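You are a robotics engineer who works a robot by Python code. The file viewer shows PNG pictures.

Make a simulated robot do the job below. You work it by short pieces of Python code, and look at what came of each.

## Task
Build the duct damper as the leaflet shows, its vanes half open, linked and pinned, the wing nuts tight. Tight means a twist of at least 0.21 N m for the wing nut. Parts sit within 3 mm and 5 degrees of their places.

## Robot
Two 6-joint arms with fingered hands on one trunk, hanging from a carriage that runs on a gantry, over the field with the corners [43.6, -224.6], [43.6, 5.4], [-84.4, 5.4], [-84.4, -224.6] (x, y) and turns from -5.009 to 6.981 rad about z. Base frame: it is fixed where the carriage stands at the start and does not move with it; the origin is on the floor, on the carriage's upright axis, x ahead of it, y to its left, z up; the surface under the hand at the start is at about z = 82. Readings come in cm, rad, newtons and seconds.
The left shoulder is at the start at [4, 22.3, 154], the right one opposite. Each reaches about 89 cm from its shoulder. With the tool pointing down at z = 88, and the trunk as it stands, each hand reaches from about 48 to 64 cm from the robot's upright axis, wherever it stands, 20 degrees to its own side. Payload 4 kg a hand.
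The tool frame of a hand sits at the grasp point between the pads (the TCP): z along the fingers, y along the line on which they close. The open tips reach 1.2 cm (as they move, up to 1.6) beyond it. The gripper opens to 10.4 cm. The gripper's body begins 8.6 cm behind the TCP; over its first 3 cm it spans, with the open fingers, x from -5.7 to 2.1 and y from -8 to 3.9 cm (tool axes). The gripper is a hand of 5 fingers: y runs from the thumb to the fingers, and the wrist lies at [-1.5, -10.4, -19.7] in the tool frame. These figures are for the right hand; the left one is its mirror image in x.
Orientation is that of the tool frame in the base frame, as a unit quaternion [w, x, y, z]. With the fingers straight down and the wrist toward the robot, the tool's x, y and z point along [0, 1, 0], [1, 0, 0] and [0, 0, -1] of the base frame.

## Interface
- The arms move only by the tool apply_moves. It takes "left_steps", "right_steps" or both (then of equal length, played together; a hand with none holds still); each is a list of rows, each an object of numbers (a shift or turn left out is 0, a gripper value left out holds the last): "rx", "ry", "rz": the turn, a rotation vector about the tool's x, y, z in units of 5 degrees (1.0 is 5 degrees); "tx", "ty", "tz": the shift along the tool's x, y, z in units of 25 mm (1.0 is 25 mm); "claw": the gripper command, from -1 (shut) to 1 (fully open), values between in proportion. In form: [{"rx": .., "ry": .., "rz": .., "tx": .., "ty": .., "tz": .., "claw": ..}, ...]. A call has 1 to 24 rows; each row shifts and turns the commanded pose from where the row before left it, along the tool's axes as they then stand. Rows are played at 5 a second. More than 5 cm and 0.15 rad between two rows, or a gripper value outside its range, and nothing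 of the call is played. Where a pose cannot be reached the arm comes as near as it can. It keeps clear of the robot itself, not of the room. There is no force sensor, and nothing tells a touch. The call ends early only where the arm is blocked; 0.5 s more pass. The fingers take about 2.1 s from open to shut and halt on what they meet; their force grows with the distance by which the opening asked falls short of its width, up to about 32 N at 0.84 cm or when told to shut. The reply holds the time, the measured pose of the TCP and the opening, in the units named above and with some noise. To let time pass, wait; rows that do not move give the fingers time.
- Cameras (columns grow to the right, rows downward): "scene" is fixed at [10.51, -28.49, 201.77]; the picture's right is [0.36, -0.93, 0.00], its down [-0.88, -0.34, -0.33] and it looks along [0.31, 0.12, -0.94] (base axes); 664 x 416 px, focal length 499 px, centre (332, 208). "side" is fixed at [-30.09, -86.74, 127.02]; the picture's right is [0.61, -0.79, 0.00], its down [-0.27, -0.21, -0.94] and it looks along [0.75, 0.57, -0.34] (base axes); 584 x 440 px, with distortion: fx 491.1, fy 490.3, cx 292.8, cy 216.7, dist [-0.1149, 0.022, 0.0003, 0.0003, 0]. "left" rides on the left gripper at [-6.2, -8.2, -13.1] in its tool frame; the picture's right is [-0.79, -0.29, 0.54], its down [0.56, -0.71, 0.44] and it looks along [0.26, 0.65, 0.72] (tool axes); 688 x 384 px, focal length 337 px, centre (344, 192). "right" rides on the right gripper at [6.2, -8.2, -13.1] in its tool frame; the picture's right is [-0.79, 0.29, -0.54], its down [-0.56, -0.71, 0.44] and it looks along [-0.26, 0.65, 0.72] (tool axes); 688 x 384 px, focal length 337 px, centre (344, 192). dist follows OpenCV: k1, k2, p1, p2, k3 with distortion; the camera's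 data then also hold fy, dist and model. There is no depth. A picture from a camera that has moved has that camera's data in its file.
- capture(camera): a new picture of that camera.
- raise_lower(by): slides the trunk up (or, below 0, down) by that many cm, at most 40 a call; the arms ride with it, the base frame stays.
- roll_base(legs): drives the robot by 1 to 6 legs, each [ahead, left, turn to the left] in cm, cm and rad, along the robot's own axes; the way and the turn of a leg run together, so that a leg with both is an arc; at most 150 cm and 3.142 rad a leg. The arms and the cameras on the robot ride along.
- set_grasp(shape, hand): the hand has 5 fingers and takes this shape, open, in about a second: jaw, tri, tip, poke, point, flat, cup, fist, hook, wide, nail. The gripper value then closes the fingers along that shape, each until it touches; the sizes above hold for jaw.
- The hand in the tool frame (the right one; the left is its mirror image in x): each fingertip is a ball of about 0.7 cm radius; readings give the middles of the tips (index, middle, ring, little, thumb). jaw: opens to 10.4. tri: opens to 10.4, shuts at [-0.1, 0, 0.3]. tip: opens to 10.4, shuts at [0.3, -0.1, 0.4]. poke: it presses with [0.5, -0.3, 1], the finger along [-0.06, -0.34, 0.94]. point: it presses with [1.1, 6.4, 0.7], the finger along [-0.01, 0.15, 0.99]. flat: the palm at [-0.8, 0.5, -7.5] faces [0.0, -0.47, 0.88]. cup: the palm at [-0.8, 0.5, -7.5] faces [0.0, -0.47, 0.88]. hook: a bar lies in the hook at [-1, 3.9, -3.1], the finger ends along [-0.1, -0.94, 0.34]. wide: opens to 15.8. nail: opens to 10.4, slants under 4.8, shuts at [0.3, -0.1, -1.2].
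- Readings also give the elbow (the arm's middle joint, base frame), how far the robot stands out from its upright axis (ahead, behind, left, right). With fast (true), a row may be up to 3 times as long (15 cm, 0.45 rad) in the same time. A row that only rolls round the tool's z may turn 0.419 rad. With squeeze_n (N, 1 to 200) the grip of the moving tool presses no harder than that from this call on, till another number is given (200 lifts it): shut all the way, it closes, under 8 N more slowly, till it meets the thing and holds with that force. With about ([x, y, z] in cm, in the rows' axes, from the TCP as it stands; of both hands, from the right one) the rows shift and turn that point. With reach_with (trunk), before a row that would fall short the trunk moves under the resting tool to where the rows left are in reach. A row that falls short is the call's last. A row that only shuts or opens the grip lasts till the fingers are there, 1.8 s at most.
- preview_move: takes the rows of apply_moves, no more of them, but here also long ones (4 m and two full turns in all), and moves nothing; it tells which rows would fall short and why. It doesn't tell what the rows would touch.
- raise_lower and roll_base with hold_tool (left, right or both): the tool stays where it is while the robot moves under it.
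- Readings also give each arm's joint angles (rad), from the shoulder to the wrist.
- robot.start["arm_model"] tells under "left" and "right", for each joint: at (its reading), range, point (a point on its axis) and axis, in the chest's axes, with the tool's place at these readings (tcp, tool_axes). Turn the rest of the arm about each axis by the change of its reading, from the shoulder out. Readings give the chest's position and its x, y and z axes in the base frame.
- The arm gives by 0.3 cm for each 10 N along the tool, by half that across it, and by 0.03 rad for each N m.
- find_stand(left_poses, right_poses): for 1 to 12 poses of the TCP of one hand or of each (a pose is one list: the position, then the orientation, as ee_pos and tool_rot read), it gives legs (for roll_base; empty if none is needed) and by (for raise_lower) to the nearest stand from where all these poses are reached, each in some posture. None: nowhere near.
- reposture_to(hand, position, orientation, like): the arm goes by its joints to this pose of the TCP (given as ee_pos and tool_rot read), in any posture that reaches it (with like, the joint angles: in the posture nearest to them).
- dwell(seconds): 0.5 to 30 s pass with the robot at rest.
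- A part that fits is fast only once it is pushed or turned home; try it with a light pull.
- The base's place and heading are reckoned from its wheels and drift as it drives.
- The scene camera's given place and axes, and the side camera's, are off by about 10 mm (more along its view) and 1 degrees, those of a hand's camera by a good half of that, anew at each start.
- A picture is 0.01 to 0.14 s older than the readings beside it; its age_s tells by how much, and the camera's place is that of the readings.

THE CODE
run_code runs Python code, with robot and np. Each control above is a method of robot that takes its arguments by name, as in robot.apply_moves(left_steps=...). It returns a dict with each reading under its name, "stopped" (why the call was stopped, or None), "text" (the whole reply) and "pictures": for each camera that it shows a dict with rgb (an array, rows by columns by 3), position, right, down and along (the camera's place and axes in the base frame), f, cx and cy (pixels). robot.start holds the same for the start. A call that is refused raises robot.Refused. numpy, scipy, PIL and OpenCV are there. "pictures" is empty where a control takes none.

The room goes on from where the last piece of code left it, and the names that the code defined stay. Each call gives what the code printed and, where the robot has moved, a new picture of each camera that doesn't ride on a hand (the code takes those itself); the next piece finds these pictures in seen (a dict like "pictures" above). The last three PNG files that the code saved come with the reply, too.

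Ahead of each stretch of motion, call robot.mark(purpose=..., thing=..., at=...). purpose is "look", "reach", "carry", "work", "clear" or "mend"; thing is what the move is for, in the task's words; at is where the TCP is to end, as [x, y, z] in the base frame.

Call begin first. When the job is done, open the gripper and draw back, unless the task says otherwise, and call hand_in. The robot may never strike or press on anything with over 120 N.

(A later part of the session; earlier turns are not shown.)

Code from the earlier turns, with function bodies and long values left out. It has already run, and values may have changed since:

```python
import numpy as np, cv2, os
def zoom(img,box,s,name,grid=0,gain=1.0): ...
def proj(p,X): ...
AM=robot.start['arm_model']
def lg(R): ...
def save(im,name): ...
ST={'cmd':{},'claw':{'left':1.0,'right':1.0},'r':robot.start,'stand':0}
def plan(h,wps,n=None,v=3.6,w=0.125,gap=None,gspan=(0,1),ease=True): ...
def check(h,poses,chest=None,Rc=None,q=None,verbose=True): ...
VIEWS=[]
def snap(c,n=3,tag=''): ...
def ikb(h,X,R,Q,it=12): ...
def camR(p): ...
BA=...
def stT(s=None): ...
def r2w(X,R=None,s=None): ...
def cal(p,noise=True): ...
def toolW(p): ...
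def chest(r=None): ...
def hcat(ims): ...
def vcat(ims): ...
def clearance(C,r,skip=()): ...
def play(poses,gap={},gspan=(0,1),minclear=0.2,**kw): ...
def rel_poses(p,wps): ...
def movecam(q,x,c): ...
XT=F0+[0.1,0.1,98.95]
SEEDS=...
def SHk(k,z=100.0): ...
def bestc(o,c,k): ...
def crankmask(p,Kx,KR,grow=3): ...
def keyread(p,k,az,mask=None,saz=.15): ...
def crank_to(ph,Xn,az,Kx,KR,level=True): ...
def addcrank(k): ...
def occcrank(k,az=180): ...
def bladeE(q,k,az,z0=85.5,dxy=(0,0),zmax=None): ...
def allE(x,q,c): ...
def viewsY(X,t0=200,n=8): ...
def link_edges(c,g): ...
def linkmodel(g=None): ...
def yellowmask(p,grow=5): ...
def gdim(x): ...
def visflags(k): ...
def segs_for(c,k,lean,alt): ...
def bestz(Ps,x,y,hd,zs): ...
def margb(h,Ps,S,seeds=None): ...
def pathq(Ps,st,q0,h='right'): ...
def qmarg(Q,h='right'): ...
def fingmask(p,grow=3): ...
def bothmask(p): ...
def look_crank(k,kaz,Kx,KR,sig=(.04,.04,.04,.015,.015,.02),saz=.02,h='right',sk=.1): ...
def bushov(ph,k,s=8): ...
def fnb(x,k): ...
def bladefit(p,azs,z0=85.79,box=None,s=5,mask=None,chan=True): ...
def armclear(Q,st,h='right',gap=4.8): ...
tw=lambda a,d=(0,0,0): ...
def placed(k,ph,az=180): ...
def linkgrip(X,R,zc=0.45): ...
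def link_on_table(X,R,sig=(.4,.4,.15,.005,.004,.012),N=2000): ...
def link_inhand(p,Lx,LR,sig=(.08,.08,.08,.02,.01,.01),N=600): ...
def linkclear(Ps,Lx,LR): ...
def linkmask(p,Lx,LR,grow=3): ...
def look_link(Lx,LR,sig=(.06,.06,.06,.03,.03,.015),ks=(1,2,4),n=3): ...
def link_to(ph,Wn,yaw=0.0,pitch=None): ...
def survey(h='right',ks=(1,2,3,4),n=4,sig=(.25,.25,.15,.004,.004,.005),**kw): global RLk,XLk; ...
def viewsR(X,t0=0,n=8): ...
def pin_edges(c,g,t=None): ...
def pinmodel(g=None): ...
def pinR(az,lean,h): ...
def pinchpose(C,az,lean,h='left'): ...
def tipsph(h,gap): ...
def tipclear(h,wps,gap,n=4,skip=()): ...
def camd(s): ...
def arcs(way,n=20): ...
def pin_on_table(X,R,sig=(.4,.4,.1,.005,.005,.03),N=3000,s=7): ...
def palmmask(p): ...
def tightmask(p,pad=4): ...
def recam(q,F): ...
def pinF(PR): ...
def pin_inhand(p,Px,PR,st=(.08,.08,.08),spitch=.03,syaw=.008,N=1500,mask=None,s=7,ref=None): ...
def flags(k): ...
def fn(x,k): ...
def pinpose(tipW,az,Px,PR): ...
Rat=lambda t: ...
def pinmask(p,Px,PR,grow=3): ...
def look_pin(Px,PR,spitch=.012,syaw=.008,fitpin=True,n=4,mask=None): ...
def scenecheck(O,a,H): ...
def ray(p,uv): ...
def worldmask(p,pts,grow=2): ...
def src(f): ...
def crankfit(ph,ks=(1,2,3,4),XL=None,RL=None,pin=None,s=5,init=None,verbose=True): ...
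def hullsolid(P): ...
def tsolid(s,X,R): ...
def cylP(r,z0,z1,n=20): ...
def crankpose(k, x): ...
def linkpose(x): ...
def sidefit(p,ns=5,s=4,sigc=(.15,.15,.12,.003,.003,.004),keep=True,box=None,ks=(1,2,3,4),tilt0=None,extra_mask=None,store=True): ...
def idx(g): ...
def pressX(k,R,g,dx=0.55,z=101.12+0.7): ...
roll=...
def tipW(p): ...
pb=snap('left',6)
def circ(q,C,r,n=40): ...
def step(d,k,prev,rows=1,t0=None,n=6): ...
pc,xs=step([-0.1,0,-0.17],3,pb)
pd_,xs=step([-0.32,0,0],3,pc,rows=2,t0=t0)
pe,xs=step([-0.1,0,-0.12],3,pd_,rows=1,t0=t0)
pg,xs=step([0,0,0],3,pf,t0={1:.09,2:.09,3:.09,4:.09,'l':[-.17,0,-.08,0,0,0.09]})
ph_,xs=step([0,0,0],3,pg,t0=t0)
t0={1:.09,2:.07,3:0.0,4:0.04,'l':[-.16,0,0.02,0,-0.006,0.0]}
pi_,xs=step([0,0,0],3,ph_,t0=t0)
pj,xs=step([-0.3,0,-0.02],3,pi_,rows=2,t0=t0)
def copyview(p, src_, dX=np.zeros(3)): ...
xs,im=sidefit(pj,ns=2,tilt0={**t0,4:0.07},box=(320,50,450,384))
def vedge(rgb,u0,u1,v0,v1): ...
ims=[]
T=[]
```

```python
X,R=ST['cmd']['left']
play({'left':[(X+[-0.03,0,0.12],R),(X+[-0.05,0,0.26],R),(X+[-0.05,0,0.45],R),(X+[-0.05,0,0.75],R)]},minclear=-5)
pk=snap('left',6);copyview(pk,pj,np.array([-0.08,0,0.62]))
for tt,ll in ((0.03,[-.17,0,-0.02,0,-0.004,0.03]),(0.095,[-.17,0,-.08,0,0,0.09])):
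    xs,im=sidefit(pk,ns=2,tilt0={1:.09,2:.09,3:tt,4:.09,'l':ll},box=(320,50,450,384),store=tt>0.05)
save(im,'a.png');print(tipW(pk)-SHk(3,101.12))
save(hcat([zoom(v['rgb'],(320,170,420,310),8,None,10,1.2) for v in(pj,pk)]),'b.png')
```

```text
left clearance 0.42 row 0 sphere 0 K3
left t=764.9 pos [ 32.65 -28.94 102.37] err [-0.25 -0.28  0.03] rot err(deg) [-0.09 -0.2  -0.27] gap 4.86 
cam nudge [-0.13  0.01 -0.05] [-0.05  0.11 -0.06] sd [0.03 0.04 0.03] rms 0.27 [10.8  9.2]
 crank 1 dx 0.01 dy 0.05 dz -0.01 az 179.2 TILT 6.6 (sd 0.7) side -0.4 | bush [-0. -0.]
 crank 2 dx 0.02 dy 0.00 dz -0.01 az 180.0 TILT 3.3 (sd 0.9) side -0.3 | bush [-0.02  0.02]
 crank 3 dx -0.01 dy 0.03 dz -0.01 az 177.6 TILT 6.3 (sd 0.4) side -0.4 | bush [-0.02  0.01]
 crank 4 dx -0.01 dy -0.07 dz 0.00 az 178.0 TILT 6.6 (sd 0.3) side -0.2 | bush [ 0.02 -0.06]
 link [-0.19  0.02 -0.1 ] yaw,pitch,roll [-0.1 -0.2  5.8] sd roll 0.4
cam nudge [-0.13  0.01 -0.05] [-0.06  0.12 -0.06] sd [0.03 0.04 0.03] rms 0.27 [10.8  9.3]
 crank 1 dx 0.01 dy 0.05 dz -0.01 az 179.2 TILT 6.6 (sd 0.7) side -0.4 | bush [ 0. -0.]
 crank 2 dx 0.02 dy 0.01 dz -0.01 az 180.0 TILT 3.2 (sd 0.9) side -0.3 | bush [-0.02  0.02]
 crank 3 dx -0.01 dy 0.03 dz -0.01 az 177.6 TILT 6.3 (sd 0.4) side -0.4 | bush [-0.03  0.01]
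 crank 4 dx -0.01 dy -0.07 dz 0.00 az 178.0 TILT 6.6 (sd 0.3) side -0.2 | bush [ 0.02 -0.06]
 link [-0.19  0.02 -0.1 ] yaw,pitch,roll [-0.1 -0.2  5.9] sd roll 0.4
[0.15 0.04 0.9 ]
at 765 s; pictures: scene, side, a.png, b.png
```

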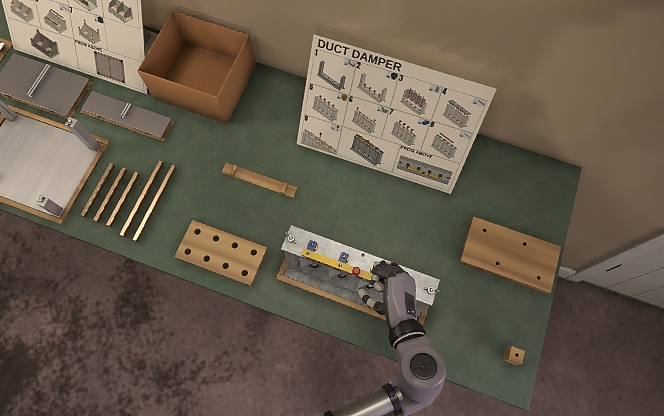

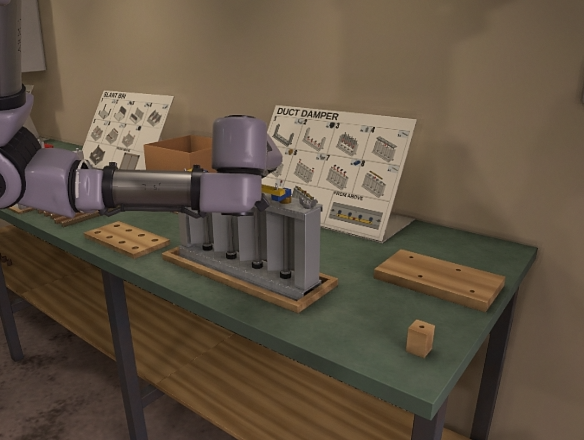

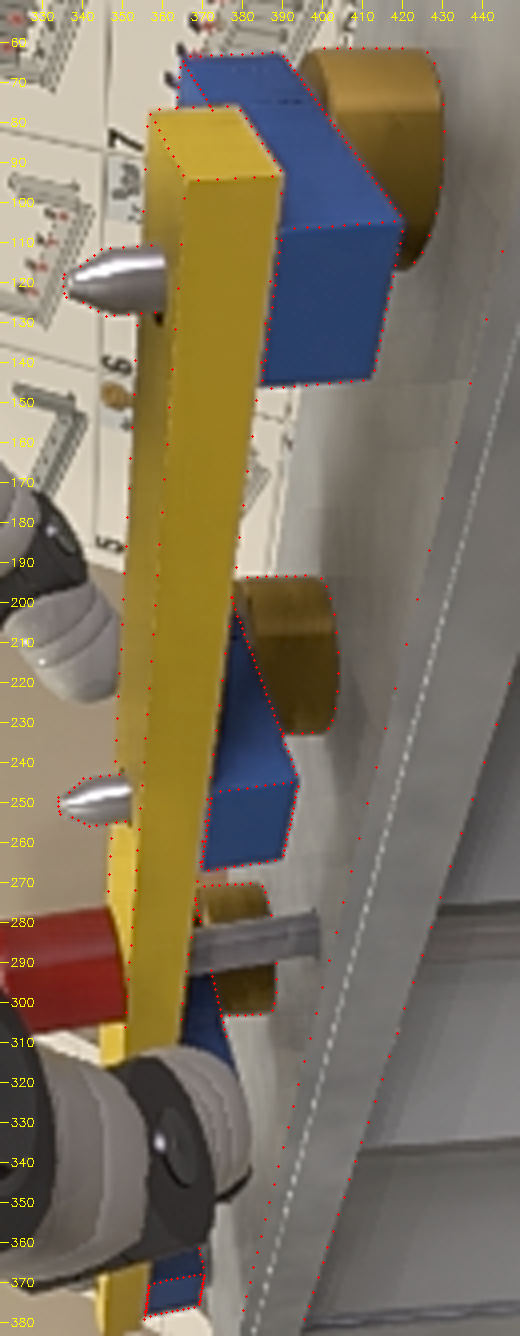

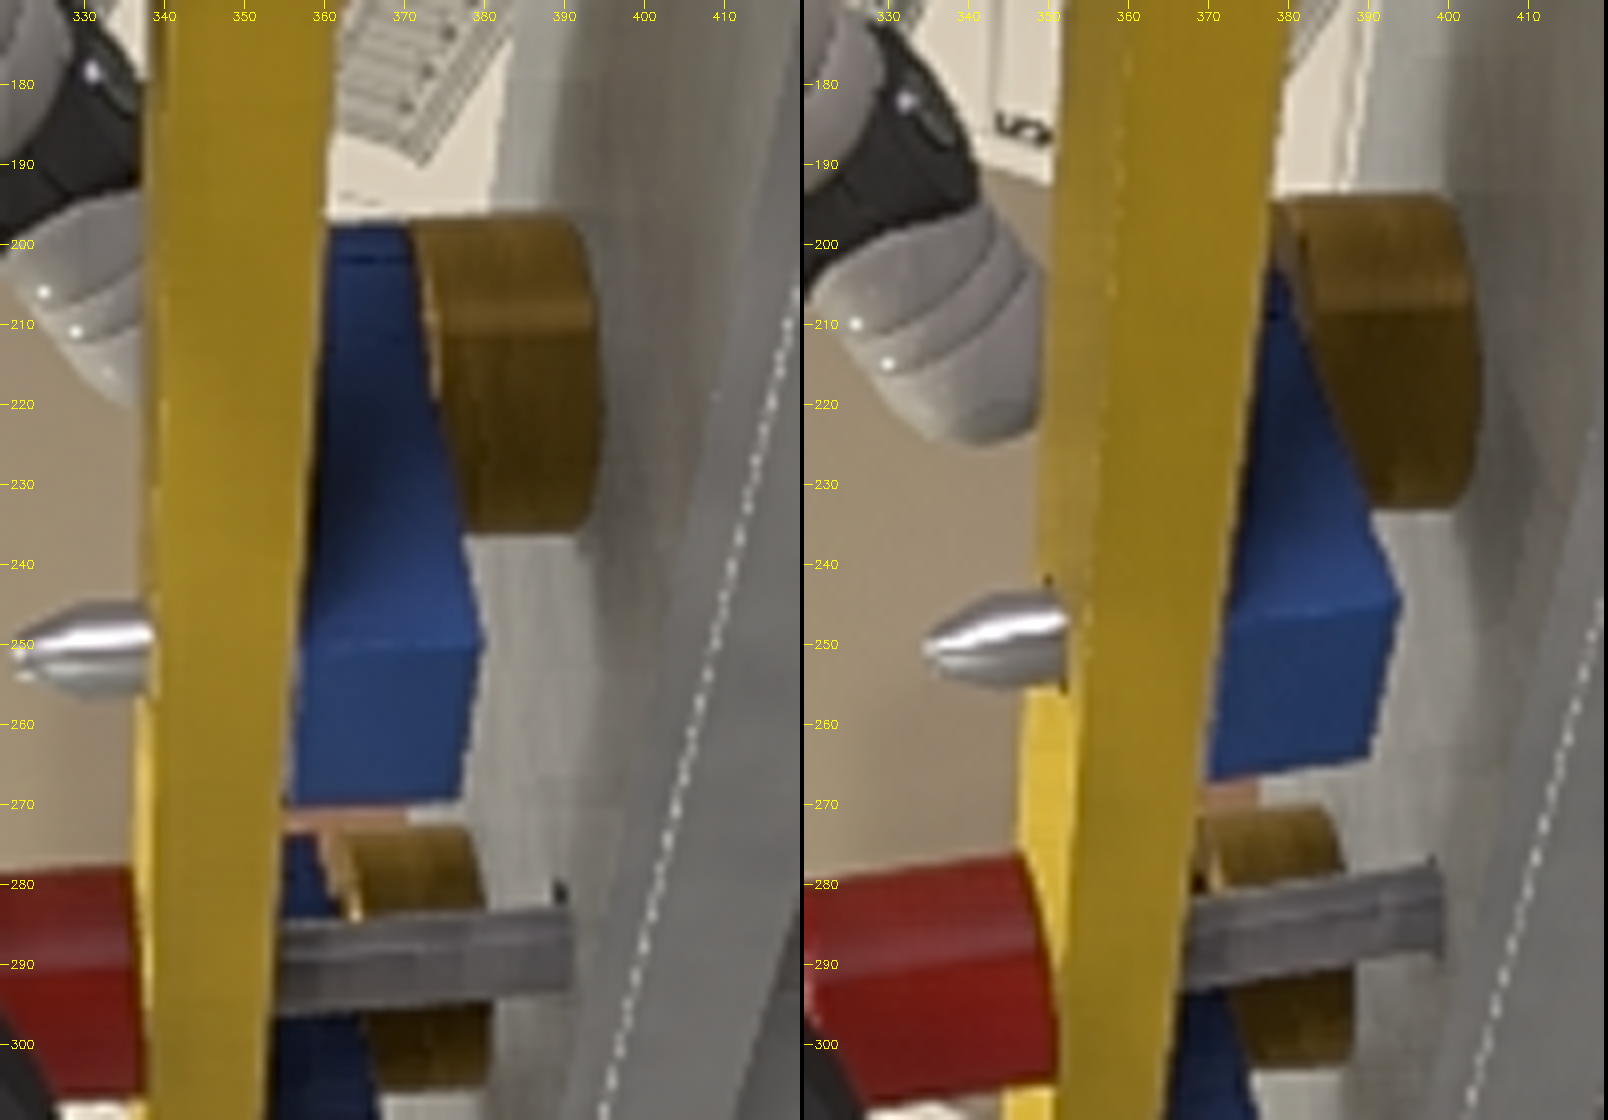

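```python
IDX=np.array([-0.78,3.14,0.43])
def tip0(p,k): Xw,Rw=toolW(p);return Xw+Rw@IDX-SHk(k,101.12)
for n,v in (('pb',pb),('pc',pc),('pd',pd_),('pe',pe),('pg',pg),('ph',ph_),('pi',pi_),('pj',pj),('pk',pk)): print(n,tip0(v,3),'cmd',v['cmd'][0].round(2),(tip0(v,3)-v['cmd'][0]).round(2))
tp=tip0(pk,3);X,R=ST['cmd']['left'];d=np.array([0.90,0.03,0.66])-tp;print(d)
play({'left':[(X+d*[0.6,1,0.2],R),(X+d,R)]},minclear=-5)
pm_=snap('left',6);copyview(pm_,pk,d)
TS={1:.1,2:.1,3:.1,4:.1,'l':[-.19,0,-.09,0,0,0.1]}
xs,im=sidefit(pm_,ns=2,tilt0=TS,box=(320,50,450,384));print(tip0(pm_,3),pm_['tips'][0])
save(hcat([zoom(v['rgb'],(320,170,420,310),8,None,10,1.2) for v in(pb,pm_)]),'b.png')
```

```text
pb [0.82 0.04 0.63] cmd [ 33.24 -28.61 101.98] [ -32.42   28.65 -101.35]
pc [0.67 0.05 0.5 ] cmd [ 33.14 -28.61 101.81] [ -32.46   28.66 -101.3 ]
pd [0.49 0.04 0.53] cmd [ 32.82 -28.61 101.81] [ -32.33   28.65 -101.28]
pe [0.4  0.06 0.48] cmd [ 32.72 -28.61 101.69] [ -32.32   28.67 -101.2 ]
pg [1.28 0.02 0.81] cmd [ 33.71 -28.66 102.11] [ -32.43   28.68 -101.3 ]
ph [ 0.93 -0.01  0.34] cmd [ 33.41 -28.66 101.64] [ -32.48   28.65 -101.3 ]
pi [0.82 0.09 0.42] cmd [ 33.25 -28.66 101.61] [ -32.43   28.76 -101.19]
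pj [0.54 0.05 0.45] cmd [ 32.95 -28.66 101.59] [ -32.4    28.71 -101.14]
pk [0.34 0.04 0.99] cmd [ 32.9  -28.66 102.34] [ -32.56   28.7  -101.35]
[ 0.56 -0.01 -0.33]
Traceback (most recent call last):
  File "code523", line 5, in <module>
    play({'left':[(X+d*[0.6,1,0.2],R),(X+d,R)]},minclear=-5)
    ~~~~^^^^^^^^^^^^^^^^^^^^^^^^^^^^^^^^^^^^^^^^^^^^^^^^^^^^
  File "code4", line 29, in ik
    J=np.array([np.r_[np.cross(Ax[i],x-Pn[i]),20*Ax[i]] for i in IDX]).T
                               ~~^^^
IndexError: only integers, slices (`:`), ellipsis (`...`), numpy.newaxis (`None`) and integer or boolean arrays are valid indices
at 765 s; pictures: none, as the robot has not moved
```

```python
TIPX=IDX.copy();IDX=[0,1,3,4,5,6]
def tip0(p,k): Xw,Rw=toolW(p);return Xw+Rw@TIPX-SHk(k,101.12)
import types,dis
mine={'G','RP','S','res','step','idx','src','TS','SF','ZB','pa','pb','pc','pe','pf','pg','pj','pk','BK','xs','t0','circ','vedge','T','C','D','E','d','tp','rows','cl','cam','roll','yaw','pit','g','lo','oc','pm','pins','im','ims','m','q','Q','P3','Xt','wps','Xw','Rw','names','row','o','k','i','v','u','n','f','a_','b_','s_','r_','el','az','dist','tt','ll','XL2','RL2','P','X','R','cylP','hullsolid','tsolid','crankpose','linkpose','copyview','tipW','pressX','crankfit','CHW','CHH','time','IDX'}
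def gl(co):
    s={i.argval for i in dis.get_instructions(co) if i.opname=='LOAD_GLOBAL'}
    for c in co.co_consts:
        if isinstance(c,types.CodeType): s|=gl(c)
    return s
for n_,f_ in list(globals().items()):
    if isinstance(f_,types.FunctionType) and f_.__globals__ is globals():
        h_=gl(f_.__code__)&mine
        if h_: print(n_,h_)
print(type(roll))
print(check('left',[ST['cmd']['left']]))
```

```text
ik {'IDX'}
check {'IDX'}
fkb {'IDX'}
ikb {'IDX'}
margin {'IDX'}
bushfit {'circ'}
inspose {'ZB'}
leaveto {'roll'}
Bp {'Rw'}
sidefit {'crankpose', 'SF', 'tsolid', 'CHH', 'CHW', 'linkpose'}
W_ {'R', 'X'}
gauges {'IDX'}
cg {'C'}
cp {'C'}
evalpath {'IDX'}
marg {'IDX'}
pathmarg {'IDX'}
crankpose {'ZB'}
visflags {'oc'}
margb {'IDX'}
qmarg {'IDX'}
tw {'R', 'C', 'X'}
link_to {'linkpose'}
Rat {'a_'}
crankfit {'RL2', 'XL2'}
pressX {'idx'}
step {'tipW'}
<class 'int'>
left max err 0.00 margins [0.8  0.68 0.65 1.9  0.57 2.4 ] min|q5| 1.44 max dq 0.00 end [-0.35  0.28  0.    1.86 -0.96 -1.44  0.6 ]
(array([[-0.35,  0.28,  0.  ,  1.86, -0.96, -1.44,  0.6 ]]), array([0.]))
at 765 s; pictures: none, as the robot has not moved
```

```python
X,R=ST['cmd']['left'];d=np.array([33.36,-28.66,101.97])-X;print(d)
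play({'left':[(X+d*[0.6,1,0.2],R),(X+d,R)]},minclear=-5)
pm_=snap('left',6);copyview(pm_,pk,d+[0.1,0,0])
TS={1:.1,2:.1,3:.1,4:.1,'l':[-.19,0,-.09,0,0,0.1]}
xs,im=sidefit(pm_,ns=2,tilt0=TS,box=(320,50,450,384));print(tip0(pm_,3),pm_['tips'][0])
save(hcat([zoom(v['rgb'],(320,170,420,310),8,None,10,1.2) for v in(pb,pm_)]),'b.png')
```

```text
[ 0.46  0.   -0.37]
left clearance 0.71 row 1 sphere 0 K3
left t=765.7 pos [ 33.22 -28.97 102.08] err [-0.14 -0.31  0.11] rot err(deg) [-0.09 -0.2  -0.27] gap 5.0 
cam nudge [-0.02 -0.06  0.1 ] [0.01 0.08 0.01] sd [0.03 0.04 0.03] rms 0.28 [11. 11.]
 crank 1 dx 0.04 dy 0.04 dz -0.01 az 179.3 TILT 5.6 (sd 0.9) side -0.2 | bush [-0. -0.]
 crank 2 dx 0.01 dy 0.02 dz -0.01 az 179.6 TILT 3.1 (sd 1.1) side -0.5 | bush [0.01 0.  ]
 crank 3 dx 0.01 dy 0.02 dz -0.01 az 177.2 TILT 6.0 (sd 0.4) side -0.2 | bush [-0.02  0.01]
 crank 4 dx 0.01 dy -0.05 dz 0.01 az 178.0 TILT 6.1 (sd 0.3) side -0.0 | bush [ 0.   -0.04]
 link [-0.18  0.02 -0.09] yaw,pitch,roll [-0.1 -0.2  5.6] sd roll 0.4
[ 0.89 -0.02  0.7 ] [-0.77  3.2   0.47]
at 766 s; pictures: scene, side, b.png
```

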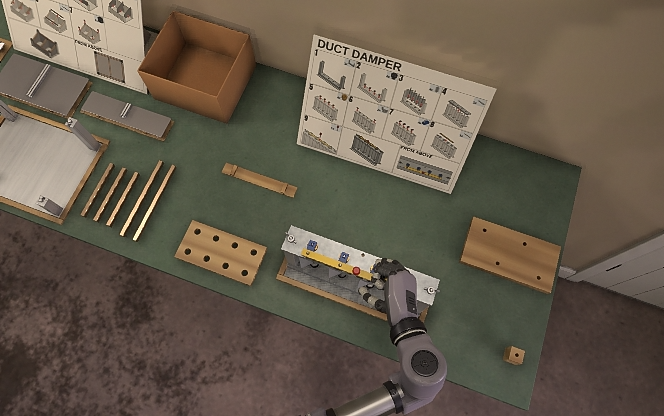

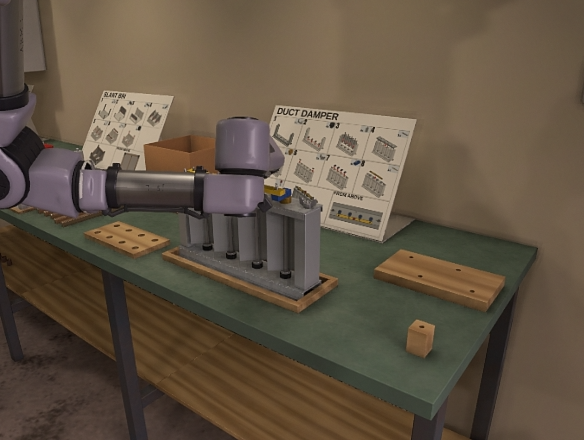

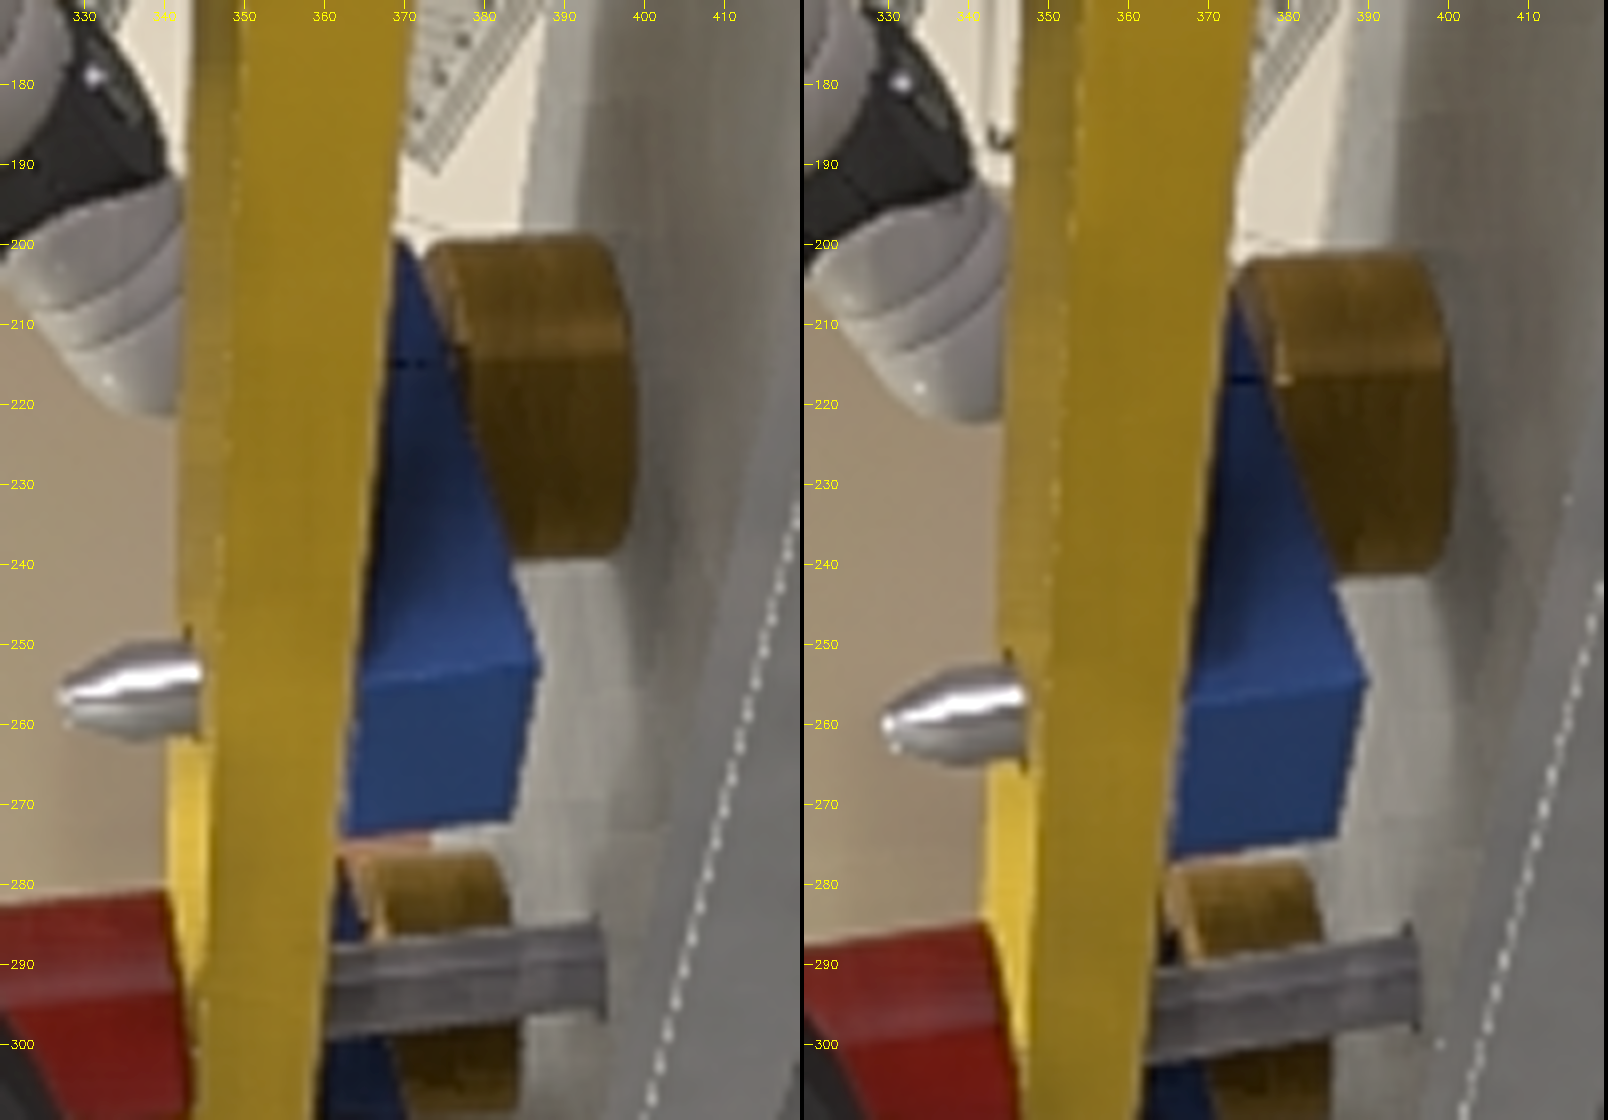

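```python
X,R=ST['cmd']['left']
play({'left':[(X+[0,0,-0.1],R),(X+[0.05,0,-0.21],R),(X+[0.12,0,-0.31],R)]},minclear=-5)
TL={1:.09,2:.08,3:0.005,4:0.04,'l':[-.16,0,0.01,0,-0.004,0.005]}
def meas3(p):
    rgb=p['rgb'];q=cal(p);u=int(round(proj(q,SHk(3,100.05)+[.79,-.79,0])[0]));v=int(round(proj(q,SHk(3,100.05)+[.79,-.79,0])[1]))
    a_=vedge(rgb,u-5,u-2,v-6,v+5);b_=vedge(rgb,u+4,u+7,v-6,v+5);print('crank rear %.2f bush %.2f diff %.2f'%(a_,b_,a_-b_))
pn=snap('left',8);copyview(pn,pm_,np.array([0.1,0,-0.3]))
xs,im=sidefit(pn,ns=2,tilt0=TL,box=(320,50,450,384));print(tip0(pn,3),pn['tips'][0]);meas3(pn);meas3(pi_);meas3(pj);save(im,'a.png')
save(hcat([zoom(v['rgb'],(320,170,420,310),8,None,10,1.2) for v in(pm_,pn)]),'b.png')
```

```text
left clearance 0.61 row 2 sphere 0 K3
left t=766.7 pos [ 33.33 -28.81 101.64] err [-0.15 -0.15 -0.02] rot err(deg) [-0.   -0.2  -0.44] gap 5.08 
cam nudge [0.07 0.05 0.02] [-0.01  0.06 -0.03] sd [0.03 0.04 0.03] rms 0.28 [11.1  9.6]
 crank 1 dx 0.02 dy 0.05 dz -0.01 az 179.1 TILT 4.1 (sd 3.0) side -0.4 | bush [0. 0.]
 crank 2 dx 0.01 dy 0.03 dz -0.00 az 179.6 TILT 4.9 (sd 1.0) side -0.5 | bush [ 0.03 -0.01]
 crank 3 dx 0.01 dy 0.03 dz -0.01 az 177.2 TILT 6.0 (sd 0.3) side -0.4 | bush [-0.03  0.02]
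 crank 4 dx 0.02 dy -0.04 dz 0.01 az 177.7 TILT 6.2 (sd 0.3) side -0.0 | bush [ 0.01 -0.06]
 link [-0.19  0.02 -0.08] yaw,pitch,roll [-0.2 -0.2  5.7] sd roll 0.3
[1.06 0.03 0.4 ] [-0.82  3.24  0.44]
crank rear 200.53 bush 203.18 diff -2.66
crank rear 199.72 bush 199.53 diff 0.19
crank rear 197.12 bush 196.60 diff 0.53
at 767 s; pictures: scene, side, a.png, b.png
```

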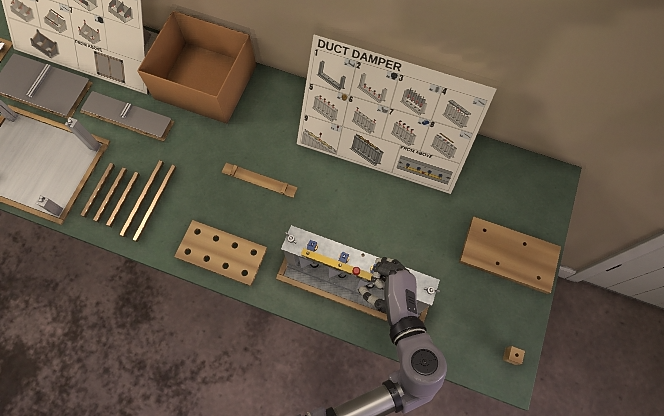

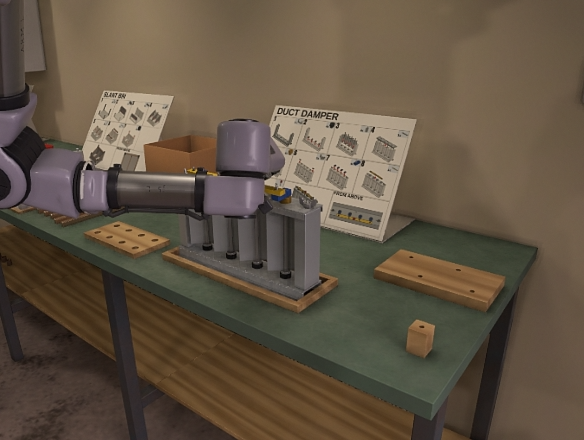

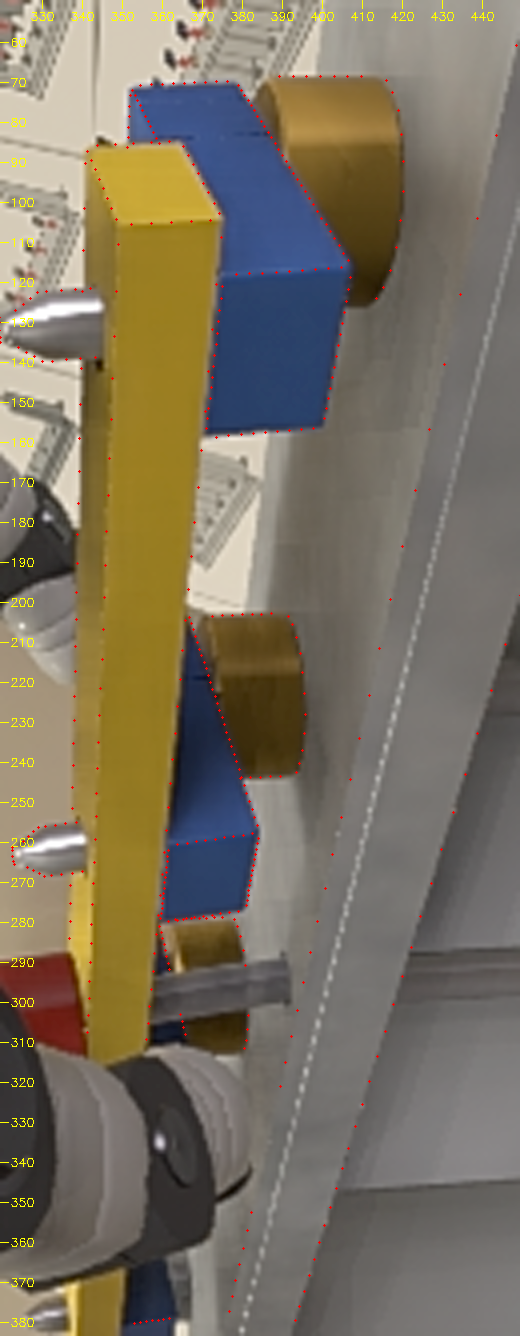

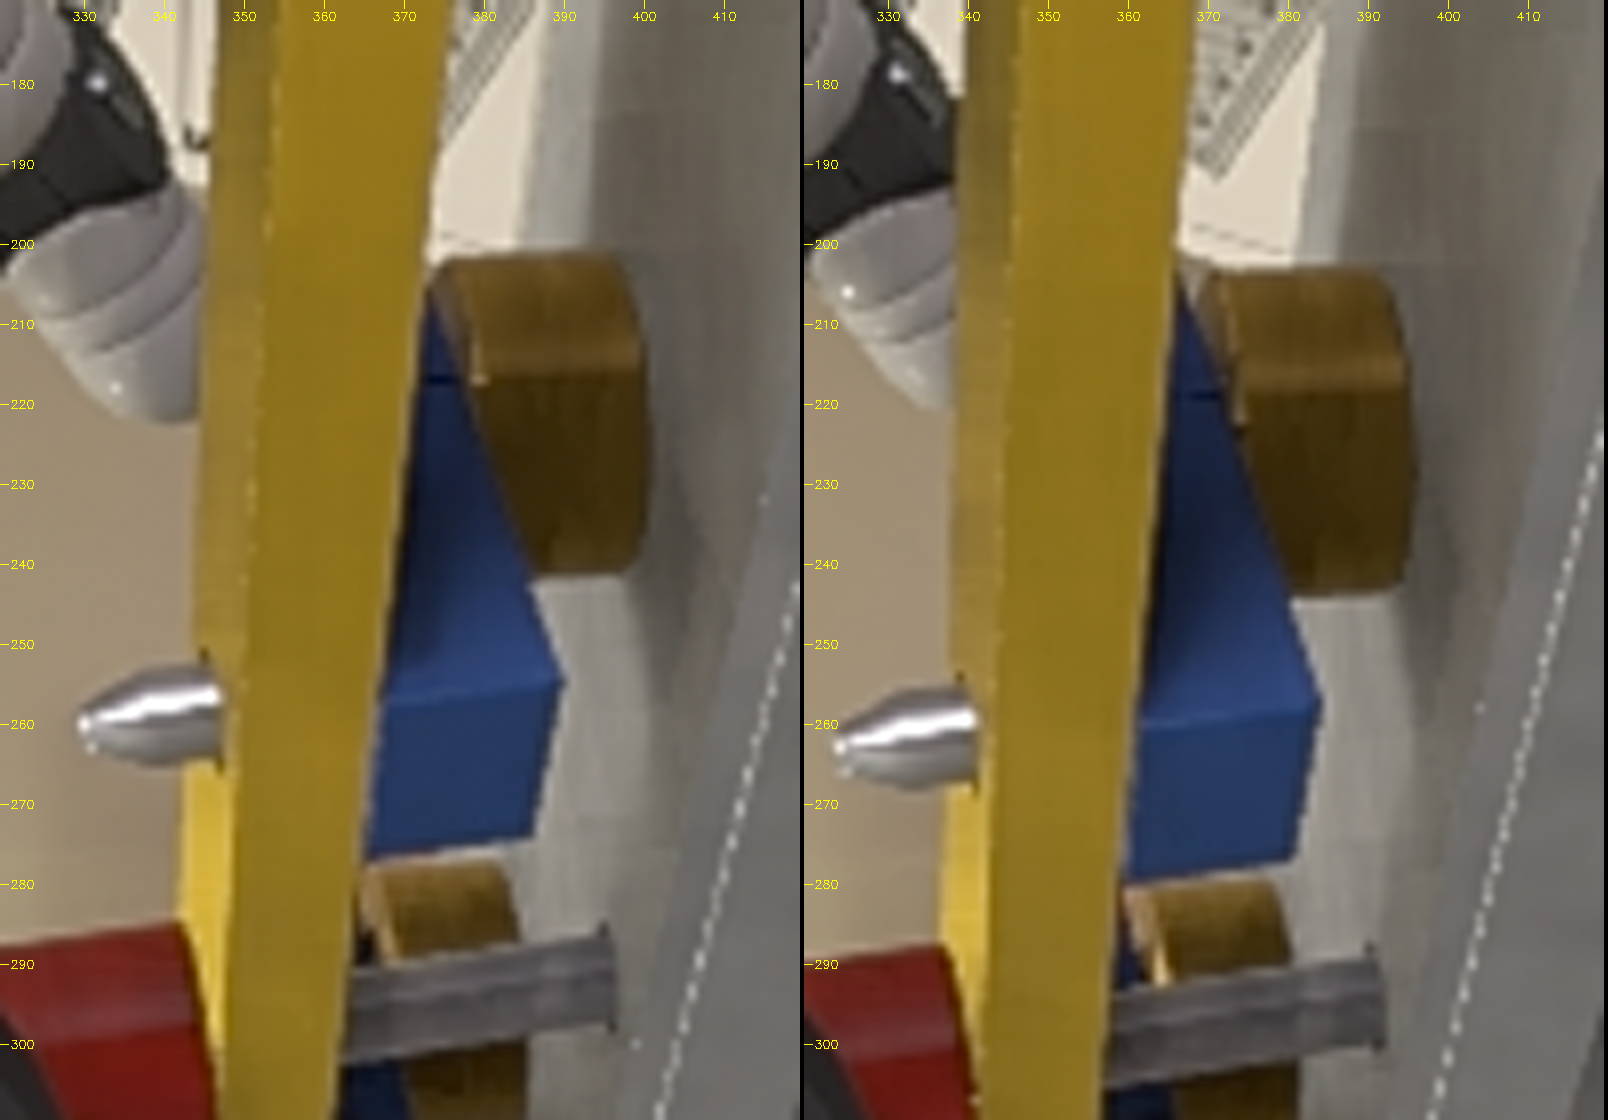

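```python
G2=5.6
ti=np.array([-0.78,0.62+G2/2,0.43]);tt_=np.array([0,-(0.72+G2/2),0.30])
RI,RT=0.5,0.6
def twopose(opt,psi,dx=0.8,h=0.0,ri=RI,rt=RT,ti=ti,tt_=tt_):
    ki,kt=(2,3) if opt=='A' else (3,2)
    Pi=SHk(ki,101.12+ri+h)+[dx,0,0];Pt=SHk(kt,101.12+rt+h)+[dx,0,0]
    u=(Pi-Pt)/np.linalg.norm(Pi-Pt);z=np.array([np.sin(np.radians(psi)),0,-np.cos(np.radians(psi))]);z-=u*(z@u);z/=np.linalg.norm(z)
    Wf=np.c_[np.cross(u,z),u,z]
    ut=(ti-tt_)/np.linalg.norm(ti-tt_);zt=np.array([0,0,1.]);zt-=ut*(zt@ut);zt/=np.linalg.norm(zt);Tf=np.c_[np.cross(ut,zt),ut,zt]
    R=Wf@Tf.T;return (Pi+Pt)/2-R@(ti+tt_)/2,R
Xw,Rw_=toolW(pn)
from scipy.spatial.transform import Rotation as Rot
for opt in 'AB':
    for psi in (-30,-15,0,15,25,35):
        X,R=twopose(opt,psi)
        Sx=tipsph('left',G2);D_,nm=clearance(np.array([Sx[:,:3]@R.T+X+[d_,0,0] for d_ in(0,-.35)]),Sx[:,3]);D_[:,[0,8]]=9;m_=D_.min(0)
        print(opt,psi,'turn %.0f'%np.degrees(np.linalg.norm(lg(R@Rw_.T))),'cam',(X+R@[-6.2,-8.2,-13.1]-[XT[0],XT[1],101.12]).round(1),'clear %.2f'%m_.min(),np.unravel_index(m_.argmin(),m_.shape)[0],nm[np.unravel_index(m_.argmin(),m_.shape)[1]])
        wps=rel_poses(pn,[(Xw+[0.2,0,2.5],Rw_),(X+[0,0,4.5],R),(X,R)])
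        try: P3=plan('left',wps);Qq,Ee=check('left',P3)
        except Exception as e: print('  ',e)
```

```text
A -30 turn 100 cam [13.3 -7.6  8.9] clear 1.17 9 K3
left max err 17.88 margins [0.82 0.7  0.62 1.93 0.   1.09] min|q5| 1.46 max dq 0.20 end [ 0.28  0.63  0.    1.35  0.21 -2.01  1.89]
A -15 turn 103 cam [10.7 -7.5 11.8] clear 1.29 9 K3
left max err 15.53 margins [0.82 0.71 0.62 1.93 0.   0.69] min|q5| 1.46 max dq 0.29 end [ 0.07  0.72  0.    1.66  0.38 -2.01  2.22]
A 0 turn 107 cam [ 7.5 -7.5 14. ] clear 1.08 5 red
left max err 10.82 margins [0.82 0.7  0.54 1.93 0.   0.42] min|q5| 1.46 max dq 0.27 end [-0.12  0.77  0.    1.86  0.37 -2.01  2.47]
A 15 turn 113 cam [ 3.8 -7.5 15.3] clear 0.51 27 red
left max err 5.86 margins [0.82 0.7  0.42 1.93 0.   0.24] min|q5| 1.46 max dq 0.24 end [-0.27  0.75  0.    1.97  0.2  -2.01  2.64]
A 25 turn 117 cam [ 1.2 -7.5 15.6] clear 0.04 5 red
left max err 2.55 margins [0.78 0.71 0.39 1.93 0.   0.19] min|q5| 1.46 max dq 0.21 end [-0.34  0.69  0.    2.01  0.01 -1.95  2.71]
A 35 turn 122 cam [-1.4 -7.5 15.4] clear -0.53 5 red
left max err 0.00 margins [0.73 0.71 0.39 1.93 0.03 0.17] min|q5| 1.46 max dq 0.17 end [-0.4   0.61  0.    2.01 -0.21 -1.83  2.78]
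B -30 turn 114 cam [ 1.7  7.5 15.5] clear 1.21 9 K2
left max err 22.33 margins [0.   0.46 0.2  0.   0.53 1.31] min|q5| 0.56 max dq 1.20 end [-1.15  2.1   0.    0.89  2.86 -1.29 -1.69]
B -15 turn 105 cam [-2.2  7.5 15.3] clear 1.32 9 K2
left max err 25.06 margins [0.11 0.7  0.15 0.   0.54 1.36] min|q5| 0.65 max dq 1.17 end [-0.85  1.73  0.    1.36  2.86 -0.87 -1.58]
B 0 turn 97 cam [-5.9  7.5 14. ] clear 1.33 9 P2
left max err 26.22 margins [0.07 0.69 0.25 0.   0.54 1.01] min|q5| 0.45 max dq 1.57 end [-0.91  1.81  0.    1.45  2.86 -0.58 -1.88]
B 15 turn 90 cam [-9.1  7.5 11.8] clear 0.87 9 P2
left max err 16.61 margins [0.   0.7  0.32 1.92 0.54 1.43] min|q5| 0.03 max dq 0.47 end [-1.11  1.48  0.    1.42 -0.66  0.2   1.46]
B 25 turn 86 cam [-10.9   7.6   9.9] clear 0.56 9 P2
left max err 26.19 margins [0.   0.7  0.34 1.17 0.54 0.62] min|q5| 0.39 max dq 0.85 end [-0.91  1.57  0.    1.67 -1.69 -0.39  2.39]
B 35 turn 84 cam [-12.3   7.6   7.7] clear 0.27 9 P2
left max err 26.32 margins [0.   0.7  0.37 1.28 0.54 0.89] min|q5| 0.59 max dq 0.59 end [-0.95  1.53  0.    1.77 -1.59 -0.59  2.12]
at 767 s; pictures: none, as the robot has not moved
```

```python
import os,glob
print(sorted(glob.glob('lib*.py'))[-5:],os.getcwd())
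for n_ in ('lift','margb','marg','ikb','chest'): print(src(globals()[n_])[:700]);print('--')
for up in (10,18,26,34):
    for psi in (-20,-10,0,10):
        X,R=twopose('A',psi)
        wps=rel_poses(pn,[(Xw+[0.2,0,2.5],Rw_),(Xw+[0,0,12],Rw_),(X+[0,0,8],R),(X,R)])
        wps=wps[:2]+[(x_-[0,0,up],r_) for x_,r_ in wps[2:]]
        print(up,psi,end=' ');P3=plan('left',wps);Qq,Ee=check('left',P3)
```

```text
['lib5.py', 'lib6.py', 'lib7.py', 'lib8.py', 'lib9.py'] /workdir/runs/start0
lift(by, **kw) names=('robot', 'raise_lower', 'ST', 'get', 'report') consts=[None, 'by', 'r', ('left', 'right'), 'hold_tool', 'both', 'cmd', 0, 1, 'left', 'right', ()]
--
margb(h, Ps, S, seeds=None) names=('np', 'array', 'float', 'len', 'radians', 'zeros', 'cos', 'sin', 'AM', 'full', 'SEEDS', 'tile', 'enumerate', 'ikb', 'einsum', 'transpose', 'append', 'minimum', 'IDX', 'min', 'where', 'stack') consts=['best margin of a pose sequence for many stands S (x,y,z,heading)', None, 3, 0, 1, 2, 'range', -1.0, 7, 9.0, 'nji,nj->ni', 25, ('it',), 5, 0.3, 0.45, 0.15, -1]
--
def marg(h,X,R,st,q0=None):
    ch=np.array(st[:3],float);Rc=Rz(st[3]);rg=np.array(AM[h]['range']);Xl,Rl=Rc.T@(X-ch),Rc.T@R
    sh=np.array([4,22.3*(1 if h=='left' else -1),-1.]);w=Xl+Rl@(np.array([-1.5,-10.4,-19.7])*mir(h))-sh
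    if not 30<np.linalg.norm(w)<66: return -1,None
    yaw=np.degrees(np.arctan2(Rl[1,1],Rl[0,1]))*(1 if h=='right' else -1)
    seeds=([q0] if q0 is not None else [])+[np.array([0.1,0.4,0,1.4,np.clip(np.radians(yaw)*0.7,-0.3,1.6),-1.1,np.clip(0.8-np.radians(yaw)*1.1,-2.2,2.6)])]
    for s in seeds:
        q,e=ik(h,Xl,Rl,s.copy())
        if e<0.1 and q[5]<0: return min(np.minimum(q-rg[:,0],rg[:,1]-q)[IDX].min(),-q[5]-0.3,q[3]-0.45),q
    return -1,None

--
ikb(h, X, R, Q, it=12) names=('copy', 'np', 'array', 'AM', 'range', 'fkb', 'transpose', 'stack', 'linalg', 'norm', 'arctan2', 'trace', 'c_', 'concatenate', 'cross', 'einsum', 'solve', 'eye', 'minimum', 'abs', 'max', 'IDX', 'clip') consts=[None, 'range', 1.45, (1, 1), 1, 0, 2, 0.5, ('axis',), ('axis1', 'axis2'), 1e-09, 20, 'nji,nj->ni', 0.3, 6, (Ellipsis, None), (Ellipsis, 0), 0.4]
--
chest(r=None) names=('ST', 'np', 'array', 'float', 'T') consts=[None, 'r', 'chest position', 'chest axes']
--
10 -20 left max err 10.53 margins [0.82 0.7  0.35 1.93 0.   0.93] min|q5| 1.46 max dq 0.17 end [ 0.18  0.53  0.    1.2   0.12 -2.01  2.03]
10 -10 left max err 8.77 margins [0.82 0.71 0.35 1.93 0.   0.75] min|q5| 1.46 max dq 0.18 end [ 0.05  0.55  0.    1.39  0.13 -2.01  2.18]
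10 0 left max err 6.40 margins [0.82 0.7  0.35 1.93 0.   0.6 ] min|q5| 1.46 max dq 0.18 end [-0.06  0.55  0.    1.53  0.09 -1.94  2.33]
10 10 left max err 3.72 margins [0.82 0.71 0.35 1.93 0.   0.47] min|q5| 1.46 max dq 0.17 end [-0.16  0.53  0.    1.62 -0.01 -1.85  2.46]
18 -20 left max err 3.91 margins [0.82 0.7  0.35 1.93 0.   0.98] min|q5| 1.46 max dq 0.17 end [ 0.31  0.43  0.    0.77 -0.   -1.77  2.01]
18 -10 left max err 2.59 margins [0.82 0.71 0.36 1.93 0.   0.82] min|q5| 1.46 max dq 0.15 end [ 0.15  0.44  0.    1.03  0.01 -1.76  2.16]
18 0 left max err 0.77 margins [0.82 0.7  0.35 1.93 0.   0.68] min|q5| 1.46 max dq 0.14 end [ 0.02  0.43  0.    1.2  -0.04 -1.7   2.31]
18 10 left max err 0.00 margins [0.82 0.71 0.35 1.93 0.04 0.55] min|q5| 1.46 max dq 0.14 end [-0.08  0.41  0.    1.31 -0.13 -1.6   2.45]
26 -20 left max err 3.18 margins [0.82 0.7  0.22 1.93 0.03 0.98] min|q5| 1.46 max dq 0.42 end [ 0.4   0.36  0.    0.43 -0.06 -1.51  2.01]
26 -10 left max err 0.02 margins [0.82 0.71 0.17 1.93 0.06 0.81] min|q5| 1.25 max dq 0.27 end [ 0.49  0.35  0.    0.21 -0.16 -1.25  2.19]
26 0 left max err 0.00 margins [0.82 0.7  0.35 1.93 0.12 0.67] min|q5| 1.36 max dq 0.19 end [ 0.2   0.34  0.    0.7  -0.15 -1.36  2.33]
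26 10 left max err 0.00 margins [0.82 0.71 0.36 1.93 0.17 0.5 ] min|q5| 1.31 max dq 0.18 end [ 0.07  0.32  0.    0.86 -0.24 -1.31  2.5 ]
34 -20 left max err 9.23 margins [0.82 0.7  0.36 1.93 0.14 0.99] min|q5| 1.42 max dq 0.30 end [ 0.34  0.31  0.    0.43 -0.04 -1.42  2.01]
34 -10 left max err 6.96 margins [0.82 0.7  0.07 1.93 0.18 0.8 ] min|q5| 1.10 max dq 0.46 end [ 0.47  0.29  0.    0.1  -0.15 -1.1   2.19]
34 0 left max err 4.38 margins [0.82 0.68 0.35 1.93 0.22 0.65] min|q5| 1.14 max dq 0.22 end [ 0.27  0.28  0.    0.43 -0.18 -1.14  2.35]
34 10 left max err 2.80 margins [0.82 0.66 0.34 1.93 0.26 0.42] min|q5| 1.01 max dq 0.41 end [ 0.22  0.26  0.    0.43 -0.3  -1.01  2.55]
at 767 s; pictures: none, as the robot has not moved
```

```python
import re
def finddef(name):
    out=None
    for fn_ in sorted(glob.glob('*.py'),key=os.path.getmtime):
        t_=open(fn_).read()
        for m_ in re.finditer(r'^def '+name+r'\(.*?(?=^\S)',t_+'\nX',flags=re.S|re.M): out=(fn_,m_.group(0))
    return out
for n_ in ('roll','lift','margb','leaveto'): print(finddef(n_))
```

```text
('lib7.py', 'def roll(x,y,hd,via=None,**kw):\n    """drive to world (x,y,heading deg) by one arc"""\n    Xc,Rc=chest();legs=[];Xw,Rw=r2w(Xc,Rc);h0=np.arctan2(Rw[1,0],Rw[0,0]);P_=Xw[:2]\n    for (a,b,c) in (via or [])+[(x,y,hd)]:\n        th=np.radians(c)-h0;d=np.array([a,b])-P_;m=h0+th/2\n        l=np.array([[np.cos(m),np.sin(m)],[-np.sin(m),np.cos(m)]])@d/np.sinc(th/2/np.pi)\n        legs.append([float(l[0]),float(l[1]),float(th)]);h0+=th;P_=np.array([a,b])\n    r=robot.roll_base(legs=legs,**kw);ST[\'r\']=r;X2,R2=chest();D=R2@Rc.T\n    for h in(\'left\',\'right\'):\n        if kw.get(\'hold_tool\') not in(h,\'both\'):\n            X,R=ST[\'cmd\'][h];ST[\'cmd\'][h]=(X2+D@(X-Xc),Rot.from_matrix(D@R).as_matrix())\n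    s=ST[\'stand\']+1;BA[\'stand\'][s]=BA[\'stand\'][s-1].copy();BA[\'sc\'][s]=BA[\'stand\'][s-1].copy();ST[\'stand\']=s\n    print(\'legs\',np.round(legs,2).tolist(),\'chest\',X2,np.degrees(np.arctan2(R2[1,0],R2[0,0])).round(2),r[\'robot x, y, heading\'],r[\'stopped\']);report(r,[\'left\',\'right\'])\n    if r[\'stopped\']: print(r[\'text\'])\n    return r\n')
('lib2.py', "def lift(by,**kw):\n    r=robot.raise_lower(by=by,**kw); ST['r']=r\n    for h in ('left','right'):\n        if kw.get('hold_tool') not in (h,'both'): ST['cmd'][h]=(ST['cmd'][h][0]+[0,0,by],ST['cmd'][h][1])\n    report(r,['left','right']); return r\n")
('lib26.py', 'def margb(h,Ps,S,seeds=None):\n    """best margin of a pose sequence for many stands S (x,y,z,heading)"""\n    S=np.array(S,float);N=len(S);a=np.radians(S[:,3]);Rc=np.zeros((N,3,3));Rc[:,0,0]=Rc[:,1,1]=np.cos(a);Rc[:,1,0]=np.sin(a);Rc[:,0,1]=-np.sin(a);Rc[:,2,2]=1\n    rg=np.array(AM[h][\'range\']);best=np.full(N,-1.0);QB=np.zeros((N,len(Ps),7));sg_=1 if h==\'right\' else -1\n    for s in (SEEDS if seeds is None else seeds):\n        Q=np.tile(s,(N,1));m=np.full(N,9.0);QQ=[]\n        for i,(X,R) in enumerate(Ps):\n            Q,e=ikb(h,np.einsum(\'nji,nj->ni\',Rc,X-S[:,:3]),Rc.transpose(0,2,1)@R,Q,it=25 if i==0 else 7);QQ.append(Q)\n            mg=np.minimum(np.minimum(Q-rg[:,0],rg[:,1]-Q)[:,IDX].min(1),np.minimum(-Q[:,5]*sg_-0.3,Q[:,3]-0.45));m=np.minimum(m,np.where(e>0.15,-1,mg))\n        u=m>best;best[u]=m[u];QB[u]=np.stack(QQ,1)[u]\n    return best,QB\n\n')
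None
at 767 s; pictures: none, as the robot has not moved
```

```python
exec(finddef('roll')[1],globals())
cw,Rcw=r2w(*chest());hd0=np.degrees(np.arctan2(Rcw[1,0],Rcw[0,0]));print(cw,hd0,SEEDS)
qnow=np.array([-0.35,0.28,0,1.86,-0.96,-1.44,0.6])
def mb(h,Ps,St,seeds):
    St=np.array(St,float);N=len(St);a_=np.radians(St[:,3]);Rc=np.zeros((N,3,3));Rc[:,0,0]=Rc[:,1,1]=np.cos(a_);Rc[:,1,0]=np.sin(a_);Rc[:,0,1]=-np.sin(a_);Rc[:,2,2]=1
    rg=np.array(AM[h]['range']);best=np.full(N,-1.0);QB=np.zeros((N,len(Ps),7))
    for s in seeds:
        Q=np.tile(s,(N,1));m=np.full(N,9.0);QQ=[]
        for i,(X,R) in enumerate(Ps):
            Q,e=ikb(h,np.einsum('nji,nj->ni',Rc,X-St[:,:3]),Rc.transpose(0,2,1)@R,Q,it=25 if i==0 else 7);QQ.append(Q)
            mg=np.minimum(np.minimum(Q-rg[:,0],rg[:,1]-Q)[:,IDX].min(1),np.minimum(-Q[:,5]-0.3,Q[:,3]-0.45));m=np.minimum(m,np.where(e>0.15,-1,mg))
        u=m>best;best[u]=m[u];QB[u]=np.stack(QQ,1)[u]
    return best,QB
Sg=np.array([[x,y,z,h] for x in(-32,-23,-14) for y in np.arange(-100,11,10) for z in(144,154) for h in np.arange(-72,41,15)],float)
for opt,psis in (('A',(-20,0)),('B',(10,22))):
    for psi in psis:
        X,R=twopose(opt,psi);b_,QB=mb('left',[(X+[0,0,6],R),(X,R)],Sg,[qnow,np.array([0,.4,0,1.4,-.5,-1,2.0 if opt=='A' else -1.0])])
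        cost=np.hypot(Sg[:,0]-cw[0],Sg[:,1]-cw[1])+np.abs(Sg[:,3]-hd0)*0.7+np.abs(Sg[:,2]-cw[2]);ok=np.where(b_>0.3)[0];ok=ok[np.argsort(cost[ok])][:4]
        print(opt,psi);[print('   ',Sg[i],round(b_[i],2),round(cost[i]),QB[i,-1].round(2)) for i in ok]
```

```text
[-22.87 -48.35 144.07] -41.82788198727011 [array([ 0.1,  0.3,  0. ,  1.4,  0.3, -1.1,  0. ]), array([ 0.2,  0.3,  0. ,  1. , -0.3, -1.6,  2. ]), array([ 0.1,  0.5,  0. ,  1.2,  1.3, -1.1, -1.3])]
A -20
    [-32. -60. 154. -57.] 0.31 35 [-0.08  0.95  0.    0.76  0.65 -1.65  1.94]
A 0
    [-32. -70. 154. -42.] 0.48 34 [-0.04  0.89  0.    0.95  0.39 -1.43  2.07]
    [-23. -80. 154. -27.] 0.45 52 [ 0.03  0.8   0.    1.04  0.22 -1.41  1.92]
    [-23. -70. 154. -12.] 0.32 52 [ 0.47  0.32  0.    0.9  -0.36 -1.51  1.77]
    [-14. -90. 144. -12.] 0.33 64 [ 0.07  0.89  0.    1.31  0.25 -1.57  1.72]
B 10
    [-23. -40. 144. -27.] 0.53 19 [-0.    0.77  0.    1.87  1.17 -1.2  -0.87]
    [-32. -50. 154. -42.] 0.38 19 [-0.23  1.1   0.    1.18  1.93 -0.84 -1.56]
    [-32. -50. 144. -27.] 0.69 20 [ 0.27  0.85  0.    1.36  1.38 -1.29 -1.25]
    [-32. -30. 144. -42.] 0.71 21 [ 0.    0.91  0.    1.69  1.22 -1.03 -0.76]
B 22
    [-23. -40. 144. -27.] 0.41 19 [-0.15  0.8   0.    1.98  1.03 -0.97 -0.89]
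    [-32. -50. 144. -27.] 0.66 20 [ 0.05  0.94  0.    1.54  1.43 -0.98 -1.29]
    [-32. -30. 144. -42.] 0.43 21 [-0.15  0.92  0.    1.82  1.01 -0.8  -0.7 ]
    [-23. -50. 154. -27.] 0.3 22 [-0.25  0.88  0.    1.64  1.4  -0.73 -1.35]
at 767 s; pictures: none, as the robot has not moved
```

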